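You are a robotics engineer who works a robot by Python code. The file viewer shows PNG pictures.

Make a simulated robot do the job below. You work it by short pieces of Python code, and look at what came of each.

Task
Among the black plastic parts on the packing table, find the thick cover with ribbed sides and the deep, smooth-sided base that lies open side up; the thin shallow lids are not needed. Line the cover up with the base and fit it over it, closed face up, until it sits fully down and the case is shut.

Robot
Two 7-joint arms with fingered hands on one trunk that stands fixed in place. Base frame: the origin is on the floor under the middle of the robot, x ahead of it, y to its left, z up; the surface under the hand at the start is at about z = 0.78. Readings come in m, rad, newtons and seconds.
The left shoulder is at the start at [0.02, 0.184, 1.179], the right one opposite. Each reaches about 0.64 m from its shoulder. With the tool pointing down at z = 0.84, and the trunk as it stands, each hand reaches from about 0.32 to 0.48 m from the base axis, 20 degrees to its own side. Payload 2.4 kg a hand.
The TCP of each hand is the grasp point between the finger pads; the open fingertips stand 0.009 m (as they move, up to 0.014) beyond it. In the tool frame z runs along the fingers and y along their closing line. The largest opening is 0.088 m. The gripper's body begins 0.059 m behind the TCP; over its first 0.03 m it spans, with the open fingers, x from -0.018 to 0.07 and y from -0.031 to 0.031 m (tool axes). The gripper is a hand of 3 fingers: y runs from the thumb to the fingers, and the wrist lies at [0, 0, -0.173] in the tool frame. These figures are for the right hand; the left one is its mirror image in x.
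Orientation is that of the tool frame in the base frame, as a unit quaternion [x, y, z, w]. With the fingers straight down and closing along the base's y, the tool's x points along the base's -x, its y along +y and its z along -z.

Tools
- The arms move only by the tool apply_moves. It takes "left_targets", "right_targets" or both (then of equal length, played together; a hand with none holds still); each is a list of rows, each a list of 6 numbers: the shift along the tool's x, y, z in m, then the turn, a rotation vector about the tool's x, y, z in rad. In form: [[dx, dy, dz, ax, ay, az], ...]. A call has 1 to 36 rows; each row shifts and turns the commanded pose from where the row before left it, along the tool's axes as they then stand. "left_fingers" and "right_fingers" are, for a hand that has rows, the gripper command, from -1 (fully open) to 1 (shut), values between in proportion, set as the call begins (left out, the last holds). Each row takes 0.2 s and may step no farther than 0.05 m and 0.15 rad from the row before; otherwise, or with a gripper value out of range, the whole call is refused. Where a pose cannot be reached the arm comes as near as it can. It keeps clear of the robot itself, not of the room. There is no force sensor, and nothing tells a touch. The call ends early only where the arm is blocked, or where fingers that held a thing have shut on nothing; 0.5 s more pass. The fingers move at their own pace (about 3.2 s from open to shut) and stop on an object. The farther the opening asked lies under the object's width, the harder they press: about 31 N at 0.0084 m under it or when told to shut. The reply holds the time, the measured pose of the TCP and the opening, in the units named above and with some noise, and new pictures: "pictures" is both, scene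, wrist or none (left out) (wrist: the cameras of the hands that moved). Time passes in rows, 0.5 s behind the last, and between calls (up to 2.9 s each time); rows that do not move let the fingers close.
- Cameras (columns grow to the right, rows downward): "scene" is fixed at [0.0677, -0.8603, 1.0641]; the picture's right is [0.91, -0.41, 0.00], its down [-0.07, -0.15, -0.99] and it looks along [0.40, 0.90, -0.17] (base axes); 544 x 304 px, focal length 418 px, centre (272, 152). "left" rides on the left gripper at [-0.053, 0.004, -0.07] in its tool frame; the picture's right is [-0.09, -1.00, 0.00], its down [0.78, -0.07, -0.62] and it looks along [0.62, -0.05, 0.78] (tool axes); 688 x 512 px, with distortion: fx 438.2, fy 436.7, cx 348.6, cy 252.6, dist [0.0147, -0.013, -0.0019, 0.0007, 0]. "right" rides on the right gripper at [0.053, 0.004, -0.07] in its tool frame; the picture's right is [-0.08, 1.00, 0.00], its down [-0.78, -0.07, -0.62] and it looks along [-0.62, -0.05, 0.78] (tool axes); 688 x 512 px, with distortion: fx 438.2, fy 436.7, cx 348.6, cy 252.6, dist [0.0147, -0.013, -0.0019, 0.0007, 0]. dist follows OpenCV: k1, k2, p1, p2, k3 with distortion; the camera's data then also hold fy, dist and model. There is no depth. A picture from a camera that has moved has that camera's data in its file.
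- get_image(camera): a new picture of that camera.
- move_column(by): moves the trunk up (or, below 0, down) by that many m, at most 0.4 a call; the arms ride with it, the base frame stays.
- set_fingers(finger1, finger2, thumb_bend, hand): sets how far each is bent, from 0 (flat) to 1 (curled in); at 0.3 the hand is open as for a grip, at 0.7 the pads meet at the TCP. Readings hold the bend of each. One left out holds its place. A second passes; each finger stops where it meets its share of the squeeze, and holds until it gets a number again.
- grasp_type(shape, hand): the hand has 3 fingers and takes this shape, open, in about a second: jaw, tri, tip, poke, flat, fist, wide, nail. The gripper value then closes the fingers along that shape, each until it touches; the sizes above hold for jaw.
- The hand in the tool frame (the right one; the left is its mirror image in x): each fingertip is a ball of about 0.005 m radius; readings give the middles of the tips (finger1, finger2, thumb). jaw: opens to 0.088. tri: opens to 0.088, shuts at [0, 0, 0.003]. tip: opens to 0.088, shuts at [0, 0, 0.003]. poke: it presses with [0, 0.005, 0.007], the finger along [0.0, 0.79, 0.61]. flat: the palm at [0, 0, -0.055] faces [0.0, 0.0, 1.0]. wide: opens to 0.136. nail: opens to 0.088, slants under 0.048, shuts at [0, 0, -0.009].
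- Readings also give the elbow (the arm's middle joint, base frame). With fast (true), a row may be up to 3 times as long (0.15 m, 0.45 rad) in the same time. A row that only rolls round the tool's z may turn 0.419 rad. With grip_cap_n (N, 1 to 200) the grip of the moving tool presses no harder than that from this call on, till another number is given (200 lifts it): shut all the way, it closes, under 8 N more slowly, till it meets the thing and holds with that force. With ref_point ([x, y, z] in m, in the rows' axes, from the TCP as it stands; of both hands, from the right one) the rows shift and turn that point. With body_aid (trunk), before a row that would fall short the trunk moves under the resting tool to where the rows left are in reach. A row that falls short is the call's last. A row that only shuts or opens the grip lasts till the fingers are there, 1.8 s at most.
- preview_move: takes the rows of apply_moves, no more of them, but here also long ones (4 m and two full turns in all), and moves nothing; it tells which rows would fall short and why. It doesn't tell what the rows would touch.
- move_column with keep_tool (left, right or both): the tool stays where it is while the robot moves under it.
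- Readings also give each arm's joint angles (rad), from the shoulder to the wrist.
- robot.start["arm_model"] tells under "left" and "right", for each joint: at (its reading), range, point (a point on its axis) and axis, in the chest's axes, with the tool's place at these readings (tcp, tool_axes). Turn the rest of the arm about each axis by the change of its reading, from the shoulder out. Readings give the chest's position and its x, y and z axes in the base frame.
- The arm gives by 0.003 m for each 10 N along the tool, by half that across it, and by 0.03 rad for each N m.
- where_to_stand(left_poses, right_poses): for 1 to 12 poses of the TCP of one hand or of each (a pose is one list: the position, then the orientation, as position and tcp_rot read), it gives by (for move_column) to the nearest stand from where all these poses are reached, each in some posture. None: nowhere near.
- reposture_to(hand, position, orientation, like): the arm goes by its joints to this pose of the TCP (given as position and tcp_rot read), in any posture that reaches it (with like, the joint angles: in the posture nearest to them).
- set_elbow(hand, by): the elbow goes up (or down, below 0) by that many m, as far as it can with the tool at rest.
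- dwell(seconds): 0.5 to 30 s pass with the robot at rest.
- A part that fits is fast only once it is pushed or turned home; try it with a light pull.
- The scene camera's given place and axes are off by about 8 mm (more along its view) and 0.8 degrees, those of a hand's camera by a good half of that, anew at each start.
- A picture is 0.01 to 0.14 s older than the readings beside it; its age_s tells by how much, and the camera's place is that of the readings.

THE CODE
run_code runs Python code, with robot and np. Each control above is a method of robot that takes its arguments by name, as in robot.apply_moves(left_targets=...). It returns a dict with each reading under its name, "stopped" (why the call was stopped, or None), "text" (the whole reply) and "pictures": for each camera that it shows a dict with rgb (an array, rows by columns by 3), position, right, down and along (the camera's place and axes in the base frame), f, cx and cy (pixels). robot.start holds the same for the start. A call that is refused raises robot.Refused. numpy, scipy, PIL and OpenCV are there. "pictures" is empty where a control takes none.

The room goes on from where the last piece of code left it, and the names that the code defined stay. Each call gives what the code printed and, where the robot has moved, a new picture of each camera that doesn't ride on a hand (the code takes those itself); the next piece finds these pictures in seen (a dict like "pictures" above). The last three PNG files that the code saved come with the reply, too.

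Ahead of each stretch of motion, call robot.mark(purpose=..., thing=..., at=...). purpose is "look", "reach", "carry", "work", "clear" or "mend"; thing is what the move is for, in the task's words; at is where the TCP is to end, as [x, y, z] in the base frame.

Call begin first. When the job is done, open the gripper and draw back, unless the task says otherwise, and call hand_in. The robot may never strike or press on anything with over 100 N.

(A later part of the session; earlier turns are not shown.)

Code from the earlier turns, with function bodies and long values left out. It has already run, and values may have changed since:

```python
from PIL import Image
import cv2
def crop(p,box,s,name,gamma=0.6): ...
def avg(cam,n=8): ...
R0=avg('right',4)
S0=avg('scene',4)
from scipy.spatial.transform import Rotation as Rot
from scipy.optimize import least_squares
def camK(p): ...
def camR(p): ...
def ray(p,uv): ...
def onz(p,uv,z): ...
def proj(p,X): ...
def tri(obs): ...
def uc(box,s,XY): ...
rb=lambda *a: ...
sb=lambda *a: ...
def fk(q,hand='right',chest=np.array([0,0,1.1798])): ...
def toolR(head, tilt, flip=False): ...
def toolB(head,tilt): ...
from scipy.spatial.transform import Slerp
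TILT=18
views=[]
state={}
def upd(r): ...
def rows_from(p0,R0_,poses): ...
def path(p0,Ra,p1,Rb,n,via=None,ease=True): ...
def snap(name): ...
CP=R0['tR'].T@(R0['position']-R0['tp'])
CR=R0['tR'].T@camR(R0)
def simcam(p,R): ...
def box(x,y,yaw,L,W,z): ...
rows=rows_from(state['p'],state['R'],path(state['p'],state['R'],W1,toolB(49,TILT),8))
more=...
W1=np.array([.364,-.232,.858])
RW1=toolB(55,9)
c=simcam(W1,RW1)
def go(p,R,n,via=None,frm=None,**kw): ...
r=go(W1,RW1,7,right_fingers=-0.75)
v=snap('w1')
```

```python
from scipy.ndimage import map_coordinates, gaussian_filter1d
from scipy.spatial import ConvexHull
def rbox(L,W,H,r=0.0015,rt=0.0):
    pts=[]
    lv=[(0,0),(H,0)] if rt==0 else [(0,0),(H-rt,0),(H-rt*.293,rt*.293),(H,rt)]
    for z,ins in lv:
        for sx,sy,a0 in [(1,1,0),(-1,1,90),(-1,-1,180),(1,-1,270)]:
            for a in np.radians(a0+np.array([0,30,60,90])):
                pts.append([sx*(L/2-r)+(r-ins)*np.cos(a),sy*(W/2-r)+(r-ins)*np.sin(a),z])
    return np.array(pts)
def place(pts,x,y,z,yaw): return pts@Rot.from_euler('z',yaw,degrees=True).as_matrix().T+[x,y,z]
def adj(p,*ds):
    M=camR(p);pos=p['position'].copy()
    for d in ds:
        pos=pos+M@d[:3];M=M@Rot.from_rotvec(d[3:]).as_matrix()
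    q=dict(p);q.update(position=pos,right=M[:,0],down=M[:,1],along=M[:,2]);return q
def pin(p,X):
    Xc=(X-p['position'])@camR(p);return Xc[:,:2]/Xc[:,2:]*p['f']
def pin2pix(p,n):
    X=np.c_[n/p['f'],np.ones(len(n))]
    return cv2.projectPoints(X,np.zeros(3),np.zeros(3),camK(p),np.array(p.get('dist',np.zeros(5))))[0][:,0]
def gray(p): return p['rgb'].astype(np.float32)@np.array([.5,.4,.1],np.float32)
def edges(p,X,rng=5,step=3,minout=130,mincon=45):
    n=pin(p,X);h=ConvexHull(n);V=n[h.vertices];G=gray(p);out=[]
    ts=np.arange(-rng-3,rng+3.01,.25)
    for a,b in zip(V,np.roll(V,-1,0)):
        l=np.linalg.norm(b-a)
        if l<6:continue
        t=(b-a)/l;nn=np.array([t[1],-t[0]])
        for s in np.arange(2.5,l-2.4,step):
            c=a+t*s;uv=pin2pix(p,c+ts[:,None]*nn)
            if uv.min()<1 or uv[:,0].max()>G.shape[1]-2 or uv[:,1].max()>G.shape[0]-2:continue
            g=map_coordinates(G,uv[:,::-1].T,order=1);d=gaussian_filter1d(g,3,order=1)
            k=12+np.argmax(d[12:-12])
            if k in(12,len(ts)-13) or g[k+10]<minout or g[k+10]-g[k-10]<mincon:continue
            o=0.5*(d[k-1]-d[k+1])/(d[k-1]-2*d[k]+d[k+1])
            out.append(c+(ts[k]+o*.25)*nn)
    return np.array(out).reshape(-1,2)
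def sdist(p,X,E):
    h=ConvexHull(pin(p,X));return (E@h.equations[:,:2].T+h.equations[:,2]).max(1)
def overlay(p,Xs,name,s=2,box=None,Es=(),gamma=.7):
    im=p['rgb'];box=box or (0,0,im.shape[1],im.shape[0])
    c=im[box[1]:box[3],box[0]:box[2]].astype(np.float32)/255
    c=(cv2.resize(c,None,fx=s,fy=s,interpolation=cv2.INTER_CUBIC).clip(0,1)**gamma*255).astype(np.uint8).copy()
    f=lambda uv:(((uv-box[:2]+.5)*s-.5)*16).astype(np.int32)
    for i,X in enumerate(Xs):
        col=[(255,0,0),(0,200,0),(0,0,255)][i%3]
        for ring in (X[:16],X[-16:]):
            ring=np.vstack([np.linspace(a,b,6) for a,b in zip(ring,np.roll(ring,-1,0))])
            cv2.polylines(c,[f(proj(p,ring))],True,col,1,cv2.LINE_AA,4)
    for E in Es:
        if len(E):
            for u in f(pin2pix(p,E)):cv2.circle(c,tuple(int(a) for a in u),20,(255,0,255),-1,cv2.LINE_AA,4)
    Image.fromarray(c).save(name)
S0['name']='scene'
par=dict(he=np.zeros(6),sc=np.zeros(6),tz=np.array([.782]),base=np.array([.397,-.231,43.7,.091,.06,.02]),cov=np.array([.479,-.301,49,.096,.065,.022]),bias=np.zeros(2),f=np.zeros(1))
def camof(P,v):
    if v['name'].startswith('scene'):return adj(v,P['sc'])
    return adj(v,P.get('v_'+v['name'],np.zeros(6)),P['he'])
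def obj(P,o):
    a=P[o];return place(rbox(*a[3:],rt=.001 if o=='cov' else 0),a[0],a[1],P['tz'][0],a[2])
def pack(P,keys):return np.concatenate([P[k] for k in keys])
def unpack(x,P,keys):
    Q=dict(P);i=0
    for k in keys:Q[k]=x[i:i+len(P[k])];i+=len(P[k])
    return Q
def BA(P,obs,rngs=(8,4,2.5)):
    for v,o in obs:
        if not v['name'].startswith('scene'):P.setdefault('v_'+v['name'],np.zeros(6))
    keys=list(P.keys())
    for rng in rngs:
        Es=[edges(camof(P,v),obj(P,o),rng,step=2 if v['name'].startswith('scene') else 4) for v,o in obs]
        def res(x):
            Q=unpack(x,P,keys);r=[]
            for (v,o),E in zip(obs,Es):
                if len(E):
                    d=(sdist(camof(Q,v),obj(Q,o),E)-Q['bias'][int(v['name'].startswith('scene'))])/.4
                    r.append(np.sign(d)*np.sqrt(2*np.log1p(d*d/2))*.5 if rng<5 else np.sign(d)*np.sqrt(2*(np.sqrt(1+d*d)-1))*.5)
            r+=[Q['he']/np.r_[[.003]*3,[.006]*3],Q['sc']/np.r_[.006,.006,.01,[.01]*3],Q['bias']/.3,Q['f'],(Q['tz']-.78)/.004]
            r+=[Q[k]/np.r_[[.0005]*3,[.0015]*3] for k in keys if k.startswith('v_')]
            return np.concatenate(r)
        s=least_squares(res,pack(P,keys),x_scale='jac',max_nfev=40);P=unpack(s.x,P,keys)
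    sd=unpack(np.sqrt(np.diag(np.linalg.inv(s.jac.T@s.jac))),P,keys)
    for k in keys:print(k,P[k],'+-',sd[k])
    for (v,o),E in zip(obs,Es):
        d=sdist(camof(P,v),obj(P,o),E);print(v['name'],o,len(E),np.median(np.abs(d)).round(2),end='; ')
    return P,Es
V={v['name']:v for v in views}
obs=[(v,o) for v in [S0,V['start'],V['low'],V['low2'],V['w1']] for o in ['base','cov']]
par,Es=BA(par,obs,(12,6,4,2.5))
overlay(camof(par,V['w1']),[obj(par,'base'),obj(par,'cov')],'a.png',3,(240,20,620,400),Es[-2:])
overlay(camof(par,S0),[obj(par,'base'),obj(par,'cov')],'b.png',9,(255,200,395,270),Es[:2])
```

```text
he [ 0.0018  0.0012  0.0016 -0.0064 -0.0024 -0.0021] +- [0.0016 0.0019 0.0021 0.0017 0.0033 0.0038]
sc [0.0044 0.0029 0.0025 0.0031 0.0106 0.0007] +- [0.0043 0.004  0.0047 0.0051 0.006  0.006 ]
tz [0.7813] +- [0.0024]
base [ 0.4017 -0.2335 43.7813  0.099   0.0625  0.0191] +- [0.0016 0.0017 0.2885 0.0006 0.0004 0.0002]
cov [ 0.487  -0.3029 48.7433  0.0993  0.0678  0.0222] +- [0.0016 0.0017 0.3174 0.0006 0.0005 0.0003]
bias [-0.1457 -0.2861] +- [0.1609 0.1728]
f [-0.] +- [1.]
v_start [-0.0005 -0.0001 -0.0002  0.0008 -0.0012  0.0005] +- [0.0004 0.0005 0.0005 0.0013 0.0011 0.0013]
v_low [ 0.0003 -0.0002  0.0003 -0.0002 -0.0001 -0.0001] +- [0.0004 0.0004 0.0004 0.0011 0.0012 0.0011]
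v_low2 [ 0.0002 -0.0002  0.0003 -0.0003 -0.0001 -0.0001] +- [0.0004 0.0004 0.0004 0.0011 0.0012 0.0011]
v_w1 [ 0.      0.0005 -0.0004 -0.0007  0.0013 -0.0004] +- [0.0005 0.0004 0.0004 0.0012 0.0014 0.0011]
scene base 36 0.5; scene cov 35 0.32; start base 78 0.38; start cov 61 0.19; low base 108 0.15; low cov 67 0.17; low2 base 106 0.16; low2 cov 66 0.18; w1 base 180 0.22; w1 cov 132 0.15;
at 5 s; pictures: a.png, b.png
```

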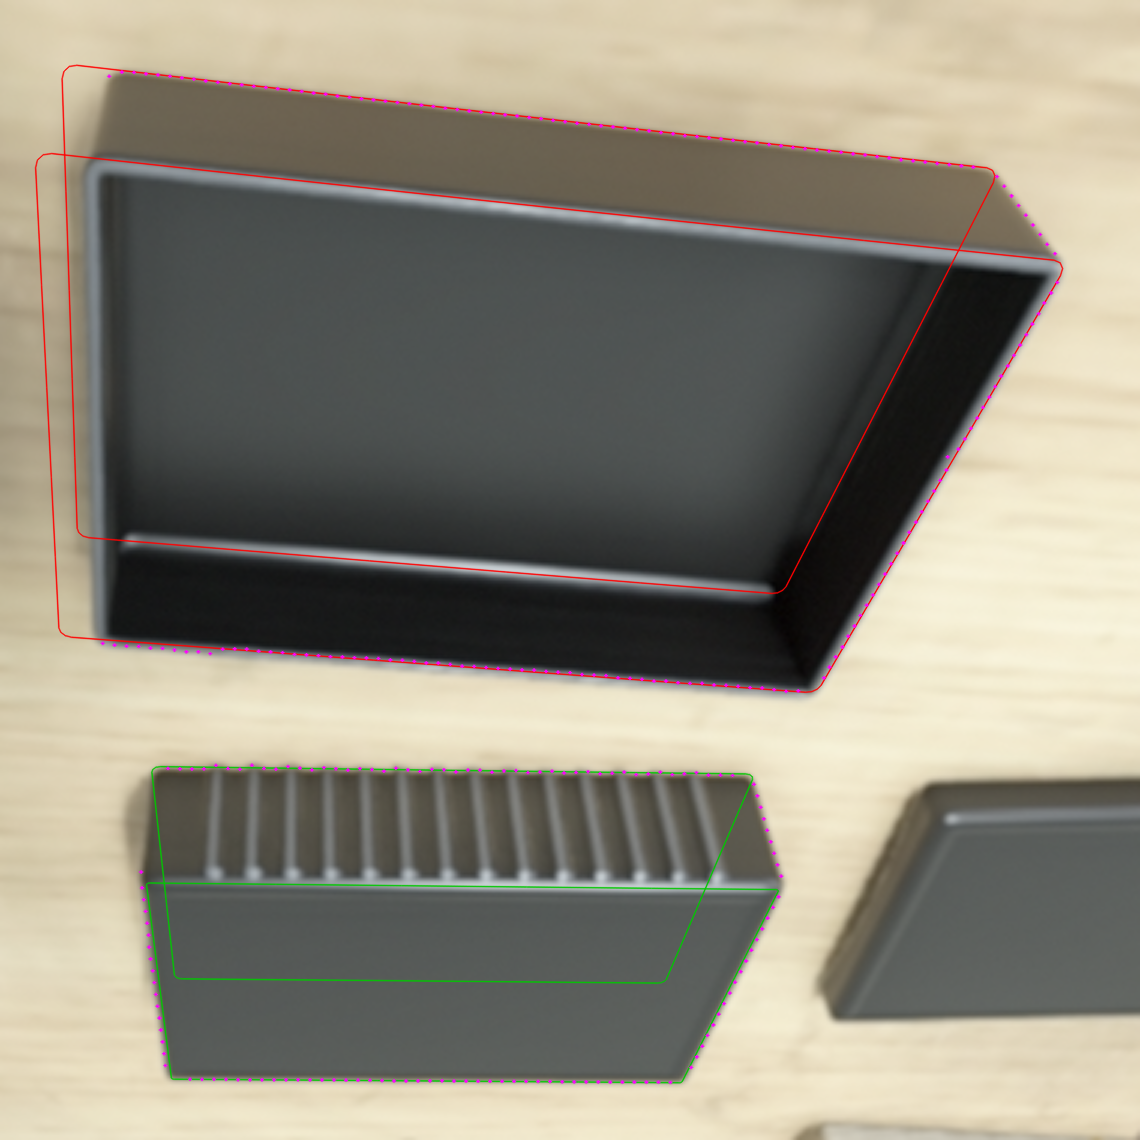

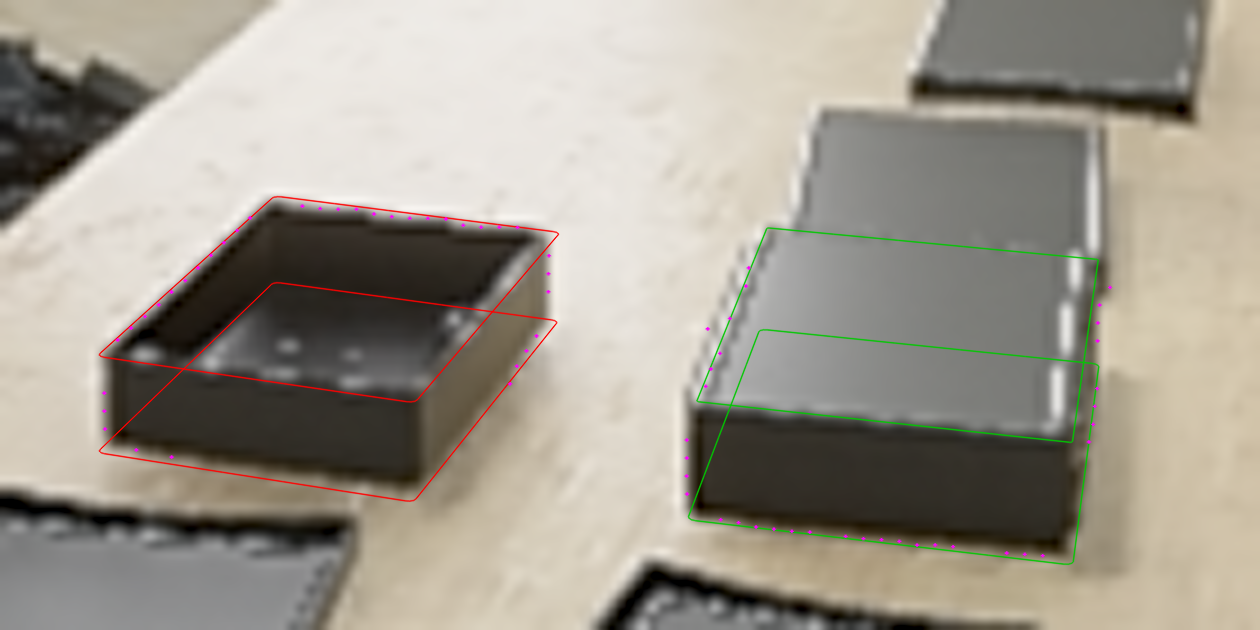

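```python
def seg_edges(p,A,B,C,mode,rng,step=4,trim=.05):
    # A,B: 3D ends; C: 3D point on the inner (dark) side
    a,b,c0=pin(p,np.array([A,B,C]));l=np.linalg.norm(b-a);t=(b-a)/l;nn=np.array([t[1],-t[0]])
    if nn@(c0-a)>0:nn=-nn
    im=p['rgb'].astype(np.float32)
    G=gray(p) if mode=='g' else im[...,0]-im[...,2]
    mincon=40 if mode=='g' else 8
    ts=np.arange(-rng-3,rng+3.01,.25);out=[]
    for s in np.arange(max(2,trim*l),l-max(2,trim*l),step):
        c=a+t*s;uv=pin2pix(p,c+ts[:,None]*nn)
        if uv.min()<1 or uv[:,0].max()>G.shape[1]-2 or uv[:,1].max()>G.shape[0]-2:continue
        g=map_coordinates(G,uv[:,::-1].T,order=1);d=gaussian_filter1d(g,3,order=1)
        k=12+np.argmax(d[12:-12])
        if k in(12,len(ts)-13) or g[k+10]-g[k-10]<mincon:continue
        if mode=='g' and g[k+10]<110:continue
        o=0.5*(d[k-1]-d[k+1])/(d[k-1]-2*d[k]+d[k+1]);out.append(c+(ts[k]+o*.25)*nn)
    return np.array(out).reshape(-1,2)
def corners(P,o):
    a=P[o];z=P['tz'][0];return np.vstack([box(*a[:5],z),box(*a[:5],z+a[5])])
# corners 0..3 bottom: (-L,+W),(-L,-W),(+L,-W),(+L,+W); 4..7 top
def lres(p,A,B,C,E):
    a,b,c0=pin(p,np.array([A,B,C]));t=(b-a)/np.linalg.norm(b-a);nn=np.array([t[1],-t[0]])
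    if nn@(c0-a)>0:nn=-nn
    return (E-a)@nn
def seg(P,o,i,j,v=None):
    X=corners(P,o);return X[i],X[j],(X[4:].mean(0) if min(i,j)>3 else X.mean(0))
def BA2(P,obs,rngs,quiet=False):
    P=dict(P)
    for v,*_ in obs:
        if not v['name'].startswith('scene'):P.setdefault('v_'+v['name'],np.zeros(6))
    keys=list(P.keys());vs={v['name']:v for v,*_ in obs}
    for rng in rngs:
        Es=[seg_edges(camof(P,v),*seg(P,o,i,j,v),m,rng if not v['name'].startswith('scene') else min(rng,3),2 if v['name'].startswith('scene') else 4) for v,o,i,j,m in obs]
        def res(x):
            Q=unpack(x,P,keys);r=[];cs={n:camof(Q,v) for n,v in vs.items()}
            for (v,o,i,j,m),E in zip(obs,Es):
                if len(E):
                    d=(lres(cs[v['name']],*seg(Q,o,i,j,v),E)-Q['bias'][int(v['name'].startswith('scene'))])/.4
                    r.append(np.sign(d)*np.sqrt(2*(np.sqrt(1+d*d)-1))*min(1,np.sqrt(4/len(E))))
            r+=[Q['he']/np.r_[[.003]*3,[.006]*3],Q['sc']/np.r_[.006,.006,.01,[.01]*3],Q['bias']/.3,(Q['tz']-.78)/.004]
            r+=[Q[k]/np.r_[[.0005]*3,[.0015]*3] for k in keys if k.startswith('v_')]
            return np.concatenate(r)
        s=least_squares(res,pack(P,keys),x_scale='jac',max_nfev=25);P=unpack(s.x,P,keys)
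    sd=unpack(np.sqrt(np.diag(np.linalg.pinv(s.jac.T@s.jac))),P,keys)
    for k in keys:print(k,P[k],'+-',sd[k])
    if not quiet:
      for (v,o,i,j,m),E in zip(obs,Es):
        d=lres(camof(P,v),*seg(P,o,i,j,v),E);print(v['name'],o,i,j,len(E),np.median(d).round(2) if len(E) else '-',end='; ')
    return P,Es
par.pop('f',None)
par['base']=np.array([.4034,-.2318,43.78,.094,.0625,.020])
TOP=[(4,5),(5,6),(6,7),(7,4)]
def handobs(v,os_=('base','cov')): return [(v,o,i,j,'c') for o in os_ for i,j in TOP]+[(v,o,0,3,'g') for o in os_]
obs=sum([handobs(V[n]) for n in ['start','low','low2','w1']],[])
obs+=[(S0,'base',i,j,'g') for i,j in [(0,1),(4,7),(6,7)]]+[(S0,'base',i,j,'g') for i,j in [(0,4),(2,6)]]+[(S0,'cov',0,1,'g'),(S0,'cov',0,4,'g')]
par,Es=BA2(par,obs,(5,3))
def show(v,name,s,bx=None,os_=('base','cov')):overlay(camof(par,v),[obj(par,o) for o in os_],name,s,bx,[E for ob,E in zip(obs,Es) if ob[0] is v])
show(V['w1'],'a.png',3,(240,20,620,400));show(S0,'b.png',9,(255,200,395,270));show(V['low'],'c.png',4,(200,310,500,512))
```

```text
he [-0.0004 -0.0014  0.001  -0.0045  0.0033 -0.0059] +- [0.0016 0.0019 0.0021 0.0016 0.0032 0.0037]
sc [-0.0023 -0.0036  0.0082 -0.007   0.0179  0.0053] +- [0.0041 0.004  0.004  0.0051 0.0057 0.0042]
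tz [0.7813] +- [0.0024]
base [ 0.4001 -0.2316 44.0989  0.0942  0.0635  0.018 ] +- [0.0015 0.0017 0.2847 0.0006 0.0004 0.0002]
cov [ 0.4835 -0.3013 49.2044  0.0987  0.0692  0.0196] +- [0.0015 0.0016 0.3134 0.0006 0.0006 0.0002]
bias [ 0.2217 -0.3483] +- [0.1648 0.1588]
v_start [-0.0004 -0.0002 -0.0002  0.0006 -0.0011  0.0006] +- [0.0004 0.0004 0.0005 0.0013 0.0011 0.0012]
v_low [ 0.0002 -0.      0.0002  0.0003  0.0008 -0.0004] +- [0.0004 0.0004 0.0004 0.0011 0.0011 0.0011]
v_low2 [ 0.0002 -0.      0.0002  0.0002  0.0007 -0.0005] +- [0.0004 0.0004 0.0004 0.0011 0.0011 0.0011]
v_w1 [ 0.0001  0.0002 -0.0002 -0.0014 -0.0002 -0.0001] +- [0.0005 0.0004 0.0004 0.0012 0.0013 0.0012]
start base 4 5 16 0.17; start base 5 6 21 0.04; start base 6 7 15 0.14; start base 7 4 22 0.61; start cov 4 5 13 -0.1; start cov 5 6 20 0.04; start cov 6 7 12 0.04; start cov 7 4 22 0.01; start base 0 3 22 -0.01; start cov 0 3 21 -0.62; low base 4 5 21 0.17; low base 5 6 28 0.39; low base 6 7 20 0.22; low base 7 4 30 0.43; low cov 4 5 14 0.39; low cov 5 6 21 0.35; low cov 6 7 8 0.33; low cov 7 4 29 0.4; low base 0 3 29 0.03; low cov 0 3 28 0.34; low2 base 4 5 21 0.16; low2 base 5 6 28 0.35; low2 base 6 7 20 0.27; low2 base 7 4 30 0.41; low2 cov 4 5 14 0.37; low2 cov 5 6 20 0.35; low2 cov 6 7 10 0.27; low2 cov 7 4 29 0.32; low2 base 0 3 29 0.06; low2 cov 0 3 28 0.37; w1 base 4 5 37 0.29; w1 base 5 6 55 0.25; w1 base 6 7 38 0.21; w1 base 7 4 75 0.26; w1 cov 4 5 16 0.13; w1 cov 5 6 39 0.15; w1 cov 6 7 18 0.21; w1 cov 7 4 49 -0.61; w1 base 0 3 68 0.17; w1 cov 0 3 46 0.51; scene base 0 1 10 -0.25; scene base 4 7 11 -0.39; scene base 6 7 15 -0.2; scene base 0 4 4 -0.46; scene base 2 6 3 -0.93; scene cov 0 1 20 -0.31; scene cov 0 4 4 -0.47;
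at 5 s; pictures: a.png, b.png, c.png
```

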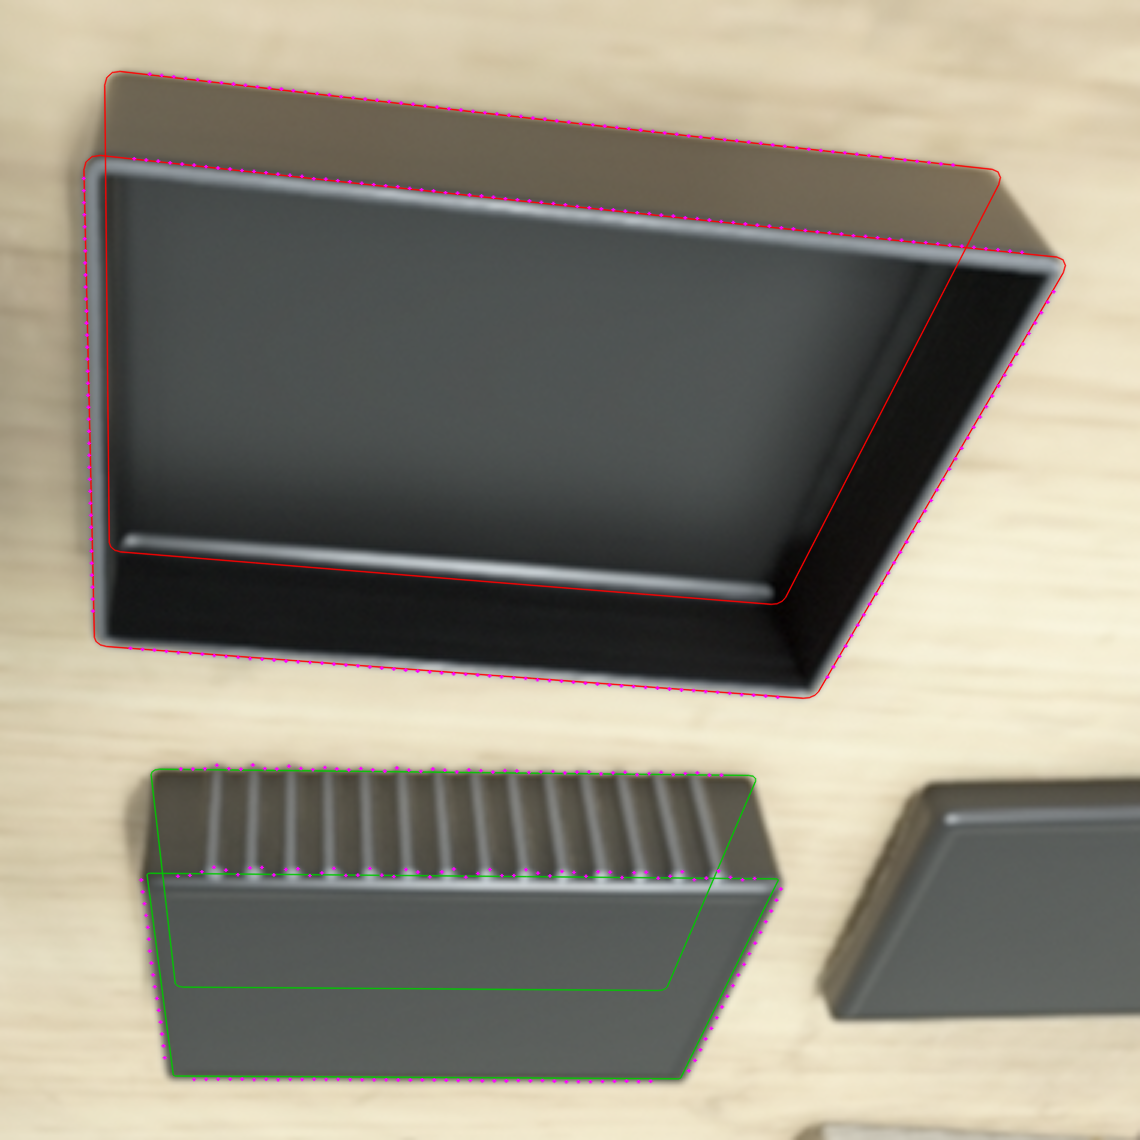

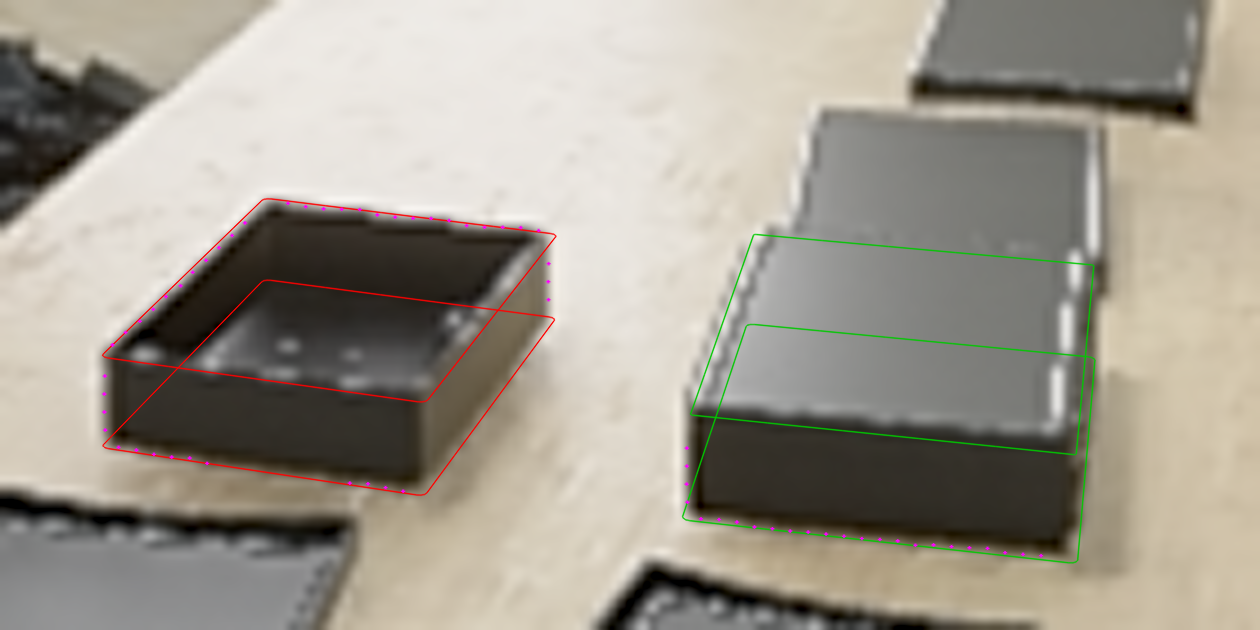

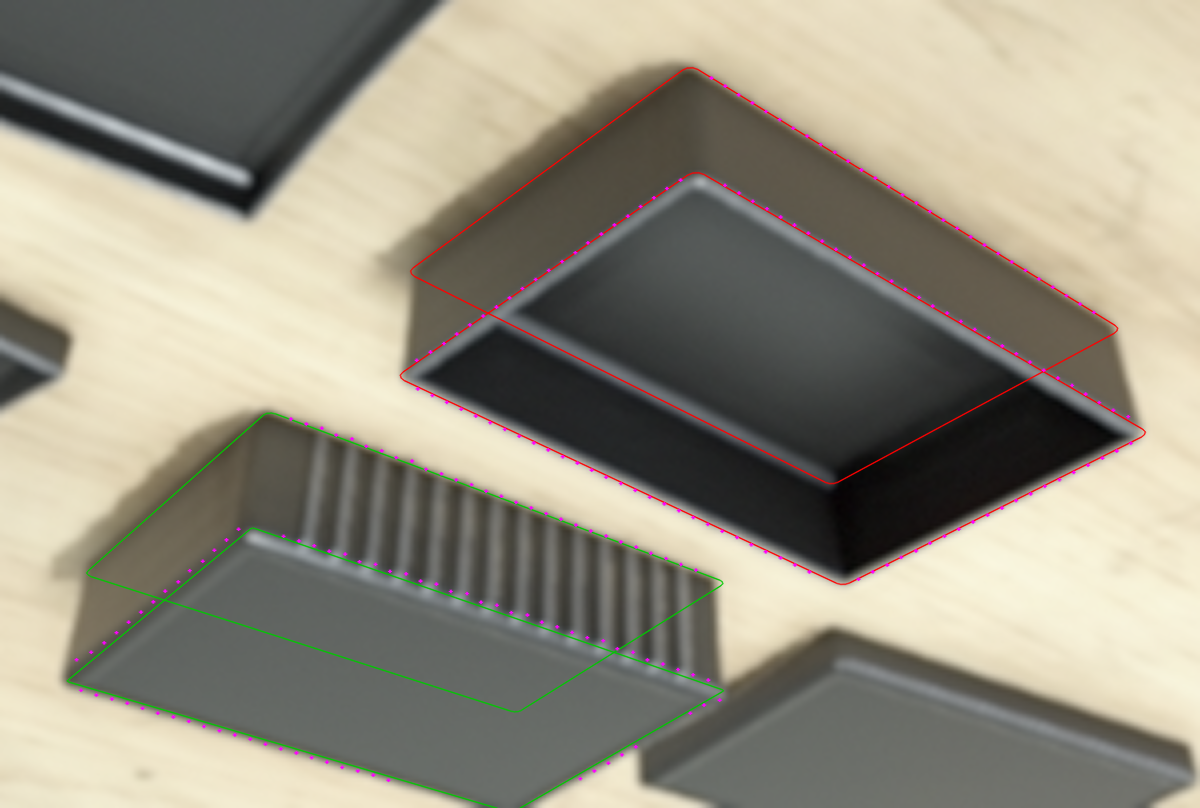

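```python
cv=par['cov'];Lc=np.array([np.cos(np.radians(cv[2])),np.sin(np.radians(cv[2])),0])
for tilt,off in [(15,.012),(20,.012),(22,.014),(25,.014),(28,.014)]:
    Rg=toolR(cv[2],tilt);G=np.array([cv[0],cv[1],.796])-off*Lc
    poses=path(state['p'],state['R'],G+[0,0,.035]-.01*Lc,Rg,12)+[(G,Rg)]
    w=G-.173*Rg[:,2]
    print(tilt,off,np.linalg.norm(w-[.0197,-.1842,1.0094]),robot.preview_move(right_targets=rows_from(state['p'],state['R'],poses))['text'])
    c=simcam(G,Rg);print(proj(c,corners(par,'cov'))[[0,1,4,5,6,7]].round().tolist(),proj(c,box(cv[0],cv[1],cv[2],.094,.063,.7763))[:2].round().tolist())
```

```text
15 0.012 0.4581344042811668 every row is in reach
right fingertips at the last pose, as now bent (base frame): [[0.421, -0.277, 0.799], [0.431, -0.265, 0.803], [0.523, -0.356, 0.803]]
[[566.0, -8.0], [101.0, 36.0], [619.0, 66.0], [52.0, 115.0], [253.0, 388.0], [482.0, 376.0]] [[531.0, -4.0], [137.0, 33.0]]
20 0.012 0.4538696086729335 every row is in reach
right fingertips at the last pose, as now bent (base frame): [[0.421, -0.277, 0.798], [0.431, -0.266, 0.804], [0.523, -0.357, 0.803]]
[[576.0, -6.0], [89.0, 40.0], [628.0, 87.0], [44.0, 136.0], [255.0, 371.0], [479.0, 360.0]] [[539.0, -6.0], [127.0, 33.0]]
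22 0.014 0.4517663982231562 every row is in reach
right fingertips at the last pose, as now bent (base frame): [[0.42, -0.279, 0.798], [0.429, -0.267, 0.804], [0.521, -0.358, 0.803]]
[[575.0, 10.0], [93.0, 55.0], [623.0, 109.0], [53.0, 156.0], [257.0, 366.0], [476.0, 355.0]] [[538.0, 7.0], [129.0, 46.0]]
25 0.014 0.44978363132158766 every row is in reach
right fingertips at the last pose, as now bent (base frame): [[0.419, -0.279, 0.798], [0.429, -0.268, 0.804], [0.521, -0.359, 0.803]]
[[581.0, 13.0], [87.0, 59.0], [627.0, 123.0], [50.0, 169.0], [258.0, 356.0], [474.0, 345.0]] [[543.0, 8.0], [123.0, 47.0]]
28 0.014 0.44808647372851135 every row is in reach
right fingertips at the last pose, as now bent (base frame): [[0.42, -0.279, 0.797], [0.429, -0.268, 0.804], [0.521, -0.359, 0.803]]
[[587.0, 17.0], [81.0, 64.0], [631.0, 137.0], [48.0, 182.0], [259.0, 346.0], [472.0, 335.0]] [[548.0, 9.0], [117.0, 50.0]]
at 5 s; pictures: scene
```

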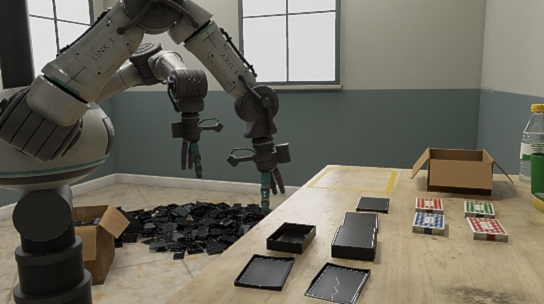

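```python
TILT=24;OFF=.016
Rg=toolR(cv[2],TILT);G=np.array([cv[0],cv[1],.797])-OFF*Lc
robot.mark(purpose='reach',thing='thick cover with ribbed sides',at=G.tolist())
r=go(G-.034*Rg[:,2],Rg,14,via=[[.43,-.295,.86]],right_fingers=-0.3)
v=snap('pre');V['pre']=v
overlay(camof(par,v),[obj(par,'base'),obj(par,'cov')],'a.png',2)
```

```text
t 8.5 stopped None p [ 0.4638 -0.324   0.8289] gap 0.0873 q [ 1.878  0.716  0.6    0.834 -0.433 -1.019 -2.744] chest [0.0002, -0.0012, 1.0094]
err mm [-0.2528 -0.103   0.8395] deg [ 0.11   -0.0513 -0.1543] tips [[0.0083, 0.05, 0.0024], [-0.0074, 0.0483, 0.0031], [0.0001, -0.0499, 0.0032]]
at 9 s; pictures: scene, a.png
```

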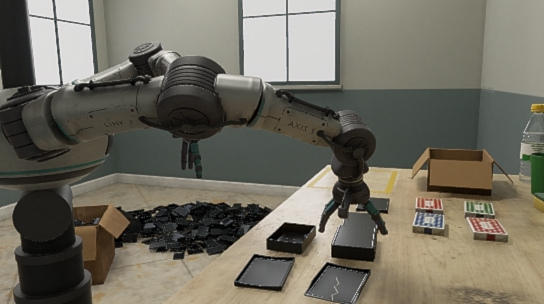

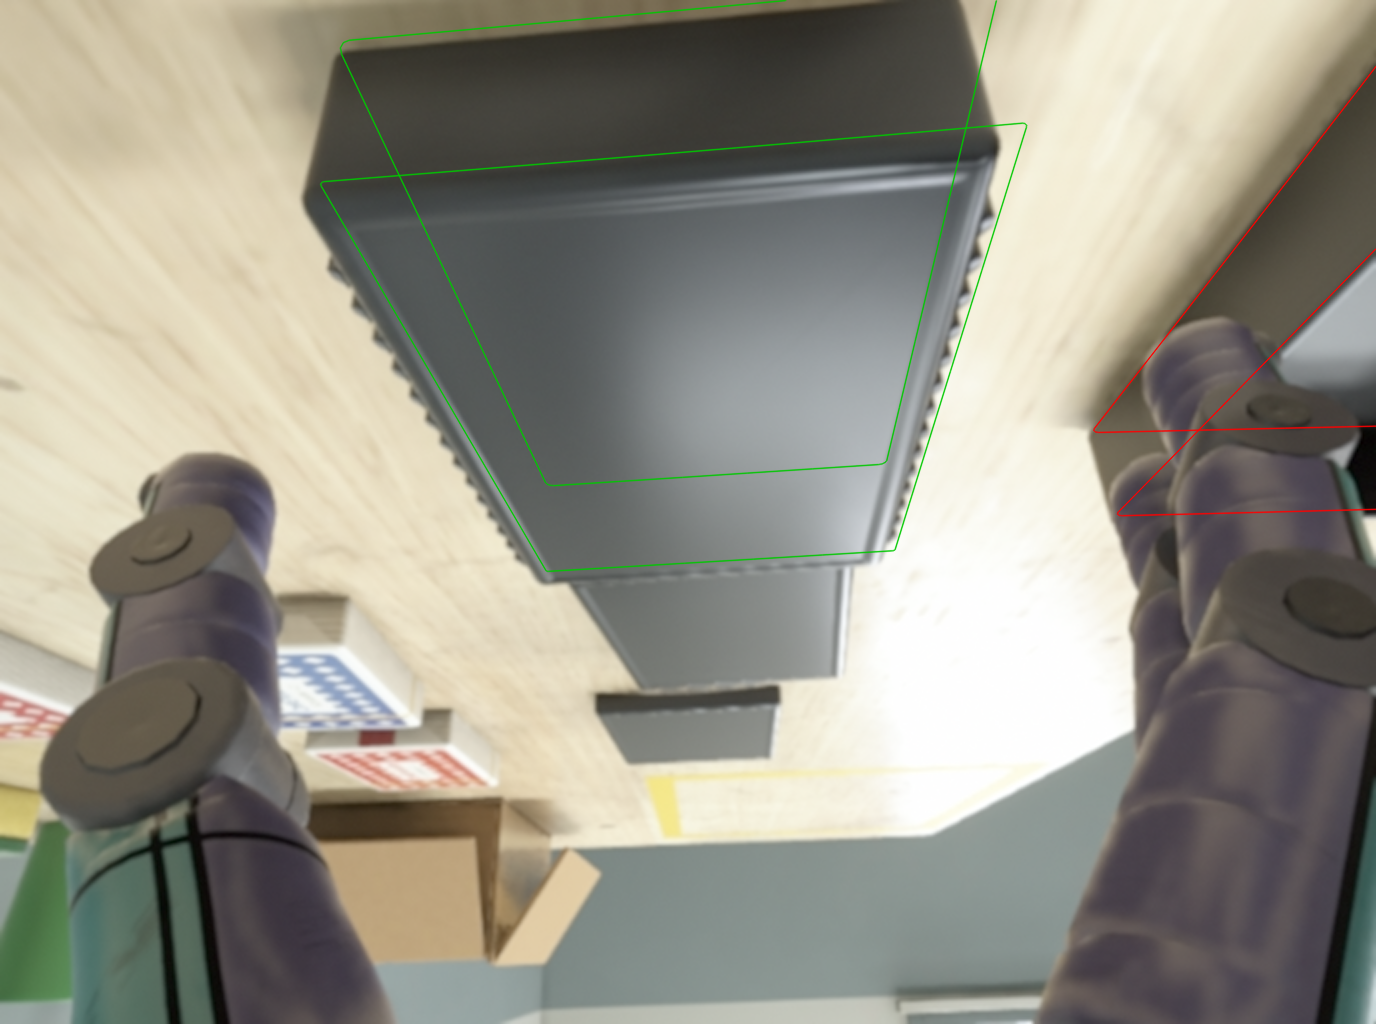

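```python
SG=np.array([(-1,1,-1),(-1,-1,-1),(1,-1,-1),(1,1,-1),(-1,1,1),(-1,-1,1),(1,-1,1),(1,1,1)],float)
RAD={'cov':dict(v=.0018,t=.0014,b=.0002),'base':dict(v=.0015,t=.0003,b=.0008)}
def objpose(P,o):
    a=P[o];return Rot.from_euler('z',a[2],degrees=True).as_matrix(),np.array([a[0],a[1],P['tz'][0]])
def segpose(R,t,dims,o,i,j,cam,rib=0.0):
    h=np.array(dims)/2;A=SG[i]*h;B=SG[j]*h;nrm=(SG[i]+SG[j])/2
    r=RAD[o]['v' if nrm[2]==0 else 't' if nrm[2]>0 else 'b']
    sh=-nrm*r
    if o=='cov' and nrm[0]==0: sh=sh+np.array([0,nrm[1]*rib,0])
    c=t+R@[0,0,h[2]];A=c+R@(A+sh);B=c+R@(B+sh)
    C=c+R@[0,0,h[2]] if (nrm[2]>0 and o=='base') else c
    n=np.cross(A-cam,B-A);n/=np.linalg.norm(n)
    if n@(C-A)>0:n=-n
    return A+n*r,B+n*r,C
def seg(P,o,i,j,v):return segpose(*objpose(P,o),P[o][3:],o,i,j,v['position'],.0002)
par['cov']=np.array([.4845,-.3015,49.2,.0995,.068,.0215])
def ob(v,o,l,m):return [(v,o,i,j,m) for i,j in l]
obs=[]
for n in ['start','low','low2','w1']:
    v=V[n];obs+=ob(v,'base',TOP,'c')+ob(v,'base',[(0,3),(3,7)],'g')+ob(v,'cov',[(0,3),(5,6),(3,7)],'g')
    if n in('start','w1'):obs+=ob(v,'cov',[(6,7)],'g')
    if n=='w1':obs+=ob(v,'cov',[(4,5)],'g')
    if n.startswith('low'):obs+=ob(v,'cov',[(1,5)],'g')+ob(v,'base',[(1,5)],'g')
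obs+=ob(S0,'base',[(0,1),(4,7),(6,7),(0,4),(2,6)],'g')+ob(S0,'cov',[(0,1),(0,4)],'g')
obs+=ob(V['pre'],'cov',[(0,1),(0,4),(1,5),(5,6),(4,7)],'g')+ob(V['pre'],'base',[(2,6)],'g')
par,Es=BA2(par,obs,(10,5,3))
show(V['w1'],'a.png',3,(240,20,620,400));show(V['pre'],'c.png',2)
```

```text
he [ 0.0017 -0.0013  0.     -0.0073 -0.     -0.0034] +- [0.0007 0.0018 0.0011 0.0014 0.002  0.0023]
sc [ 0.003  -0.002   0.0013 -0.0004  0.0115  0.0095] +- [0.004  0.0038 0.0038 0.0049 0.0052 0.004 ]
tz [0.7824] +- [0.0022]
base [ 0.4004 -0.2305 43.7393  0.0932  0.0626  0.019 ] +- [0.0006 0.0006 0.1756 0.0004 0.0003 0.0002]
cov [ 0.4842 -0.3011 48.9066  0.0983  0.0671  0.0212] +- [0.0006 0.0007 0.1914 0.0004 0.0004 0.0002]
bias [ 0.6488 -0.1101] +- [0.1188 0.1393]
v_start [-0.0003 -0.0001 -0.0002  0.0005 -0.0005 -0.    ] +- [0.0004 0.0004 0.0004 0.0012 0.0011 0.0013]
v_low [ 0.0001  0.0003 -0.0001  0.0003  0.0016 -0.0006] +- [0.0004 0.0003 0.0004 0.0011 0.0011 0.0011]
v_low2 [ 0.0001  0.0003 -0.0001  0.0002  0.0015 -0.0006] +- [0.0004 0.0003 0.0004 0.0011 0.0011 0.0011]
v_w1 [-0.0002  0.0004 -0.0002 -0.0029 -0.0016  0.0004] +- [0.0005 0.0004 0.0004 0.0011 0.0012 0.0012]
v_pre [ 0.0003 -0.001   0.0006  0.0015 -0.001   0.0006] +- [0.0005 0.0004 0.0005 0.0014 0.0014 0.0014]
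start base 4 5 16 0.54; start base 5 6 21 0.45; start base 6 7 14 0.65; start base 7 4 22 1.02; start base 0 3 22 0.39; start base 3 7 3 0.55; start cov 0 3 21 0.24; start cov 5 6 20 0.42; start cov 3 7 3 0.45; start cov 6 7 12 0.71; low base 4 5 21 0.71; low base 5 6 28 0.74; low base 6 7 19 0.72; low base 7 4 30 1.07; low base 0 3 29 0.55; low base 3 7 7 0.5; low cov 0 3 28 0.65; low cov 5 6 21 0.69; low cov 3 7 6 0.43; low cov 1 5 7 0.67; low base 1 5 6 0.48; low2 base 4 5 21 0.73; low2 base 5 6 28 0.77; low2 base 6 7 20 0.76; low2 base 7 4 30 1.01; low2 base 0 3 29 0.56; low2 base 3 7 7 0.5; low2 cov 0 3 28 0.66; low2 cov 5 6 20 0.69; low2 cov 3 7 6 0.44; low2 cov 1 5 7 0.68; low2 base 1 5 6 0.48; w1 base 4 5 37 0.78; w1 base 5 6 54 0.97; w1 base 6 7 38 0.99; w1 base 7 4 74 1.06; w1 base 0 3 68 0.52; w1 base 3 7 9 0.28; w1 cov 0 3 46 1.33; w1 cov 5 6 39 0.42; w1 cov 3 7 9 0.76; w1 cov 6 7 17 0.82; w1 cov 4 5 16 0.7; scene base 0 1 9 -0.11; scene base 4 7 11 -0.26; scene base 6 7 15 -0.04; scene base 0 4 4 -0.06; scene base 2 6 3 -0.24; scene cov 0 1 20 -0.12; scene cov 0 4 5 -0.13; pre cov 0 1 0 -; pre cov 0 4 17 0.56; pre cov 1 5 17 0.68; pre cov 5 6 50 0.8; pre cov 4 7 45 1.03; pre base 2 6 11 0.57;
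at 9 s; pictures: a.png, c.png
```

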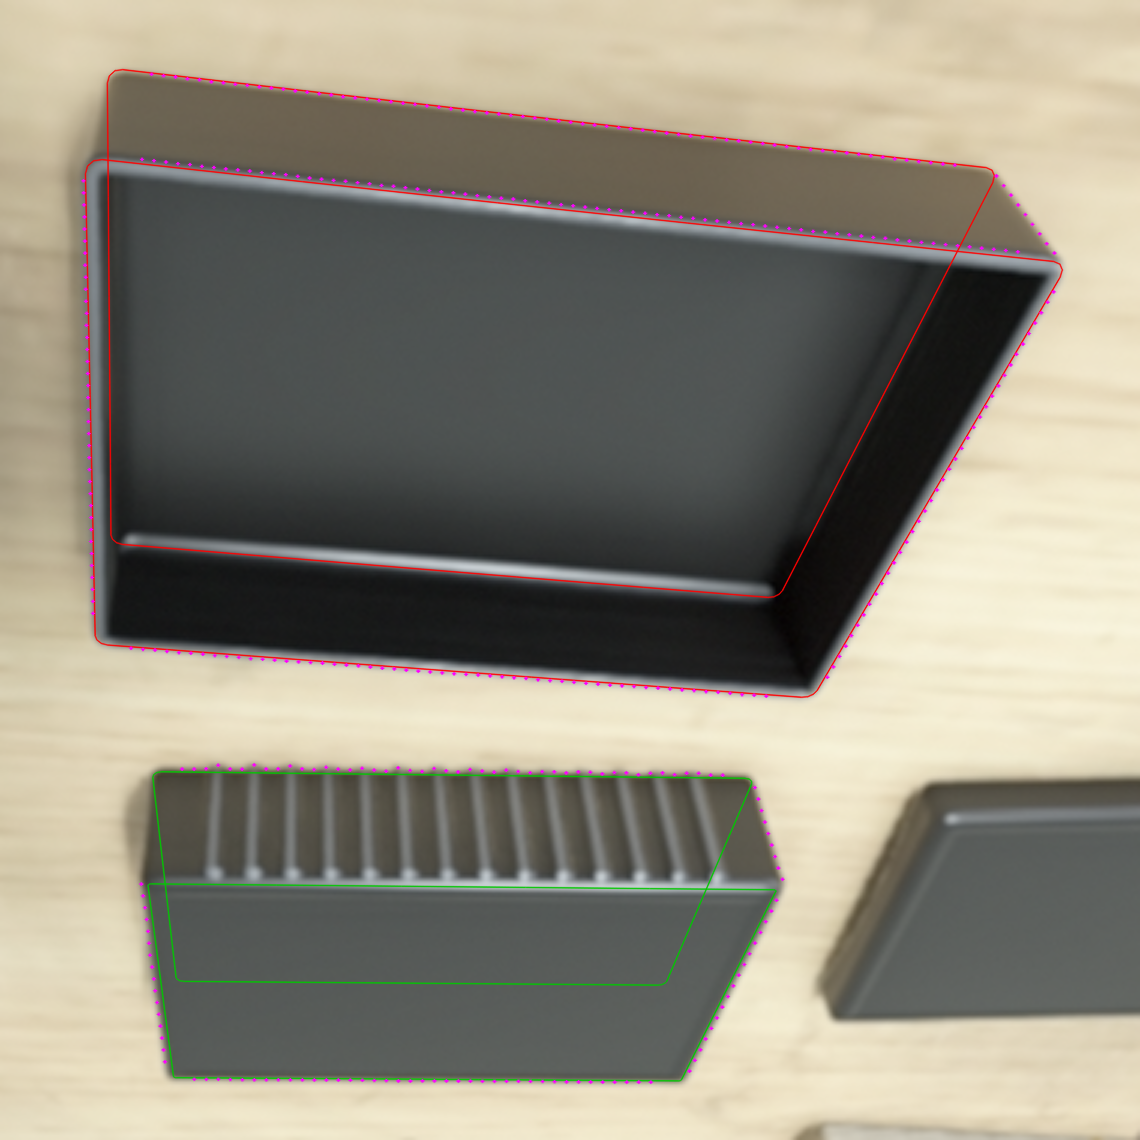

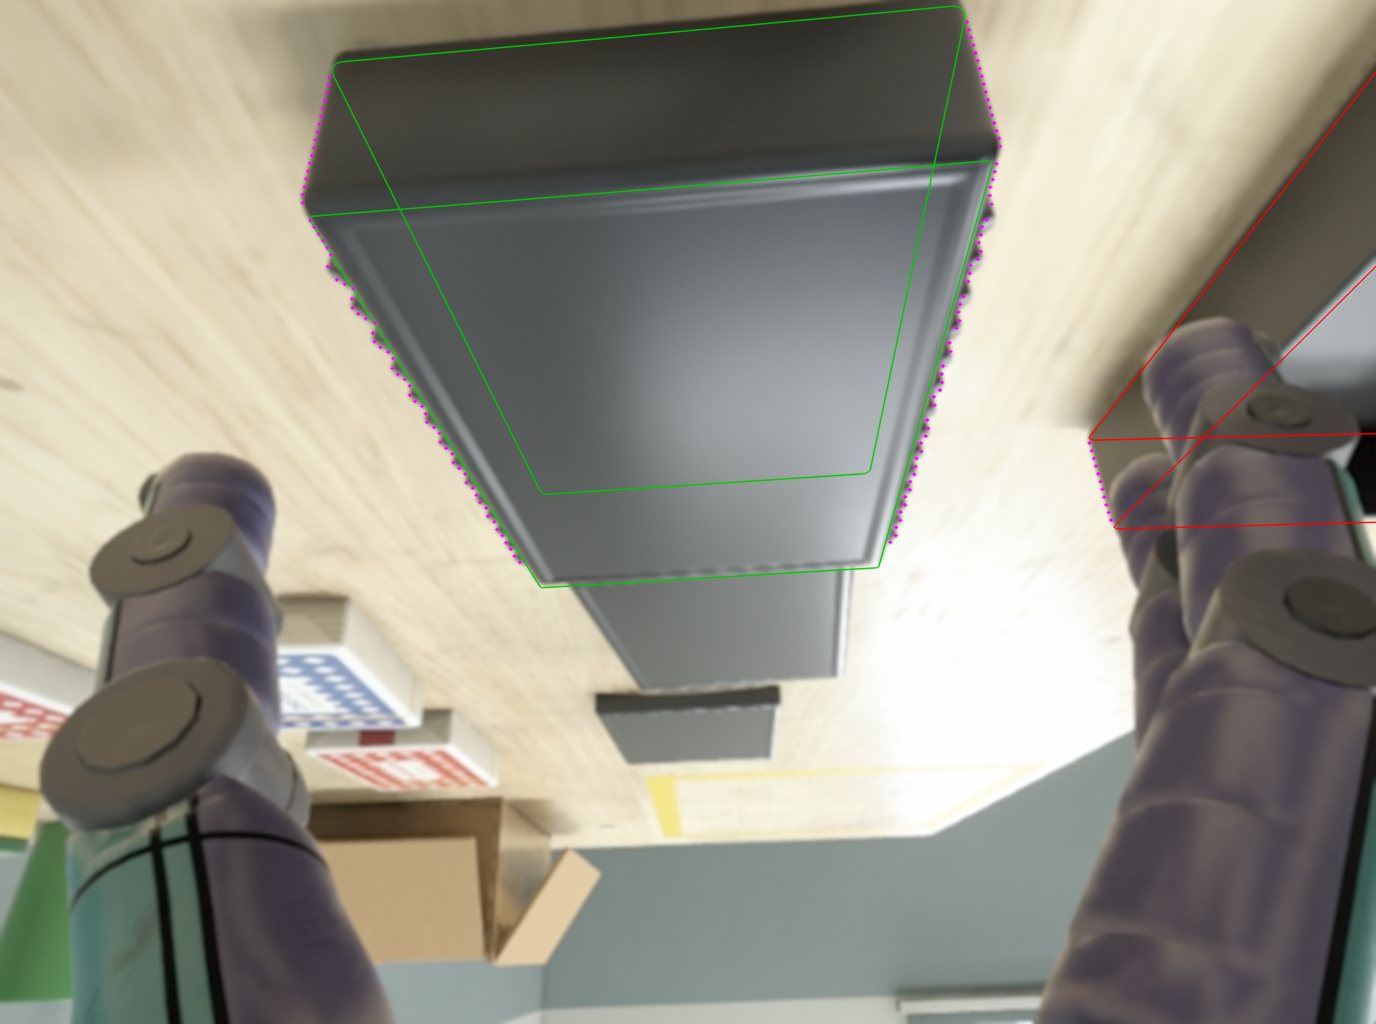

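```python
def seg_edges(p,A,B,C,mode,rng,step=4,trim=.05):
    a,b,c0=pin(p,np.array([A,B,C]));l=np.linalg.norm(b-a);t=(b-a)/l;nn=np.array([t[1],-t[0]])
    if nn@(c0-a)>0:nn=-nn
    im=p['rgb'].astype(np.float32)
    G=im[...,0]-im[...,2] if mode=='c' else gray(p) if mode=='g' else 20*np.sqrt(gray(p))
    mincon=dict(g=40,c=8,s=25)[mode]
    ts=np.arange(-rng-3,rng+3.01,.25);out=[]
    for s in np.arange(max(2,trim*l),l-max(2,trim*l),step):
        c=a+t*s;uv=pin2pix(p,c+ts[:,None]*nn)
        if uv.min()<0 or uv[:,0].max()>G.shape[1]-2 or uv[:,1].max()>G.shape[0]-2:continue
        g=map_coordinates(G,uv[:,::-1].T,order=1);d=gaussian_filter1d(g,3,order=1)
        k=12+np.argmax(d[12:-12])
        if k in(12,len(ts)-13) or g[k+10]-g[k-10]<mincon:continue
        if mode=='g' and g[k+10]<110:continue
        o=0.5*(d[k-1]-d[k+1])/(d[k-1]-2*d[k]+d[k+1]);out.append(c+(ts[k]+o*.25)*nn)
    return np.array(out).reshape(-1,2)
obs=[o for o in obs if not(o[0] is V['pre'] and o[2:4]==(0,1))]+ob(V['pre'],'cov',[(0,1)],'s')
par,Es=BA2(par,obs,(8,3),True)
show(V['pre'],'c.png',2)
im=np.array(Image.open('c.png'));cam=adj(V['pre'],par['he'])
for t,rad in zip([[.008,.049,.003],[-.008,.049,.003],[0,-.0498,.003]],[.005,.005,.0057]):
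    X=state['p']+state['R']@t;d=X-cam['position'];d/=np.linalg.norm(d);e1=np.cross(d,[0,0,1]);e1/=np.linalg.norm(e1);e2=np.cross(d,e1)
    ring=np.array([X+rad*(np.cos(a)*e1+np.sin(a)*e2) for a in np.linspace(0,6.28,40)])
    cv2.polylines(im,[(proj(cam,ring)*2+.5).astype(np.int32)],True,(255,255,0),1)
Image.fromarray(im).save('c.png')
```

```text
he [ 0.0015 -0.0012  0.0006 -0.0079 -0.0008 -0.002 ] +- [0.0007 0.0018 0.0011 0.0013 0.002  0.0023]
sc [ 0.0031 -0.0016  0.0011 -0.0003  0.0122  0.0101] +- [0.004  0.0038 0.0038 0.0049 0.0052 0.004 ]
tz [0.7821] +- [0.0022]
base [ 0.4008 -0.231  43.6276  0.0932  0.0626  0.0191] +- [0.0006 0.0006 0.1731 0.0004 0.0003 0.0002]
cov [ 0.4841 -0.3015 48.7212  0.0984  0.0661  0.0217] +- [0.0006 0.0006 0.1953 0.0004 0.0003 0.0002]
bias [ 0.6625 -0.1318] +- [0.121  0.1392]
v_start [-0.0003 -0.0002 -0.0002  0.0007 -0.0004  0.0001] +- [0.0004 0.0004 0.0004 0.0012 0.0011 0.0013]
v_low [ 0.0001  0.0003 -0.0001  0.      0.0015 -0.0009] +- [0.0004 0.0003 0.0004 0.0011 0.0011 0.0011]
v_low2 [ 0.0001  0.0003 -0.0001 -0.      0.0014 -0.0009] +- [0.0004 0.0003 0.0004 0.0011 0.0011 0.0011]
v_w1 [-0.0001  0.0004 -0.0002 -0.0032 -0.0015  0.0009] +- [0.0005 0.0004 0.0004 0.0011 0.0012 0.0012]
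v_pre [ 0.0003 -0.0008  0.0006  0.002  -0.0011  0.0007] +- [0.0005 0.0004 0.0005 0.0014 0.0014 0.0014]
at 9 s; pictures: c.png
```

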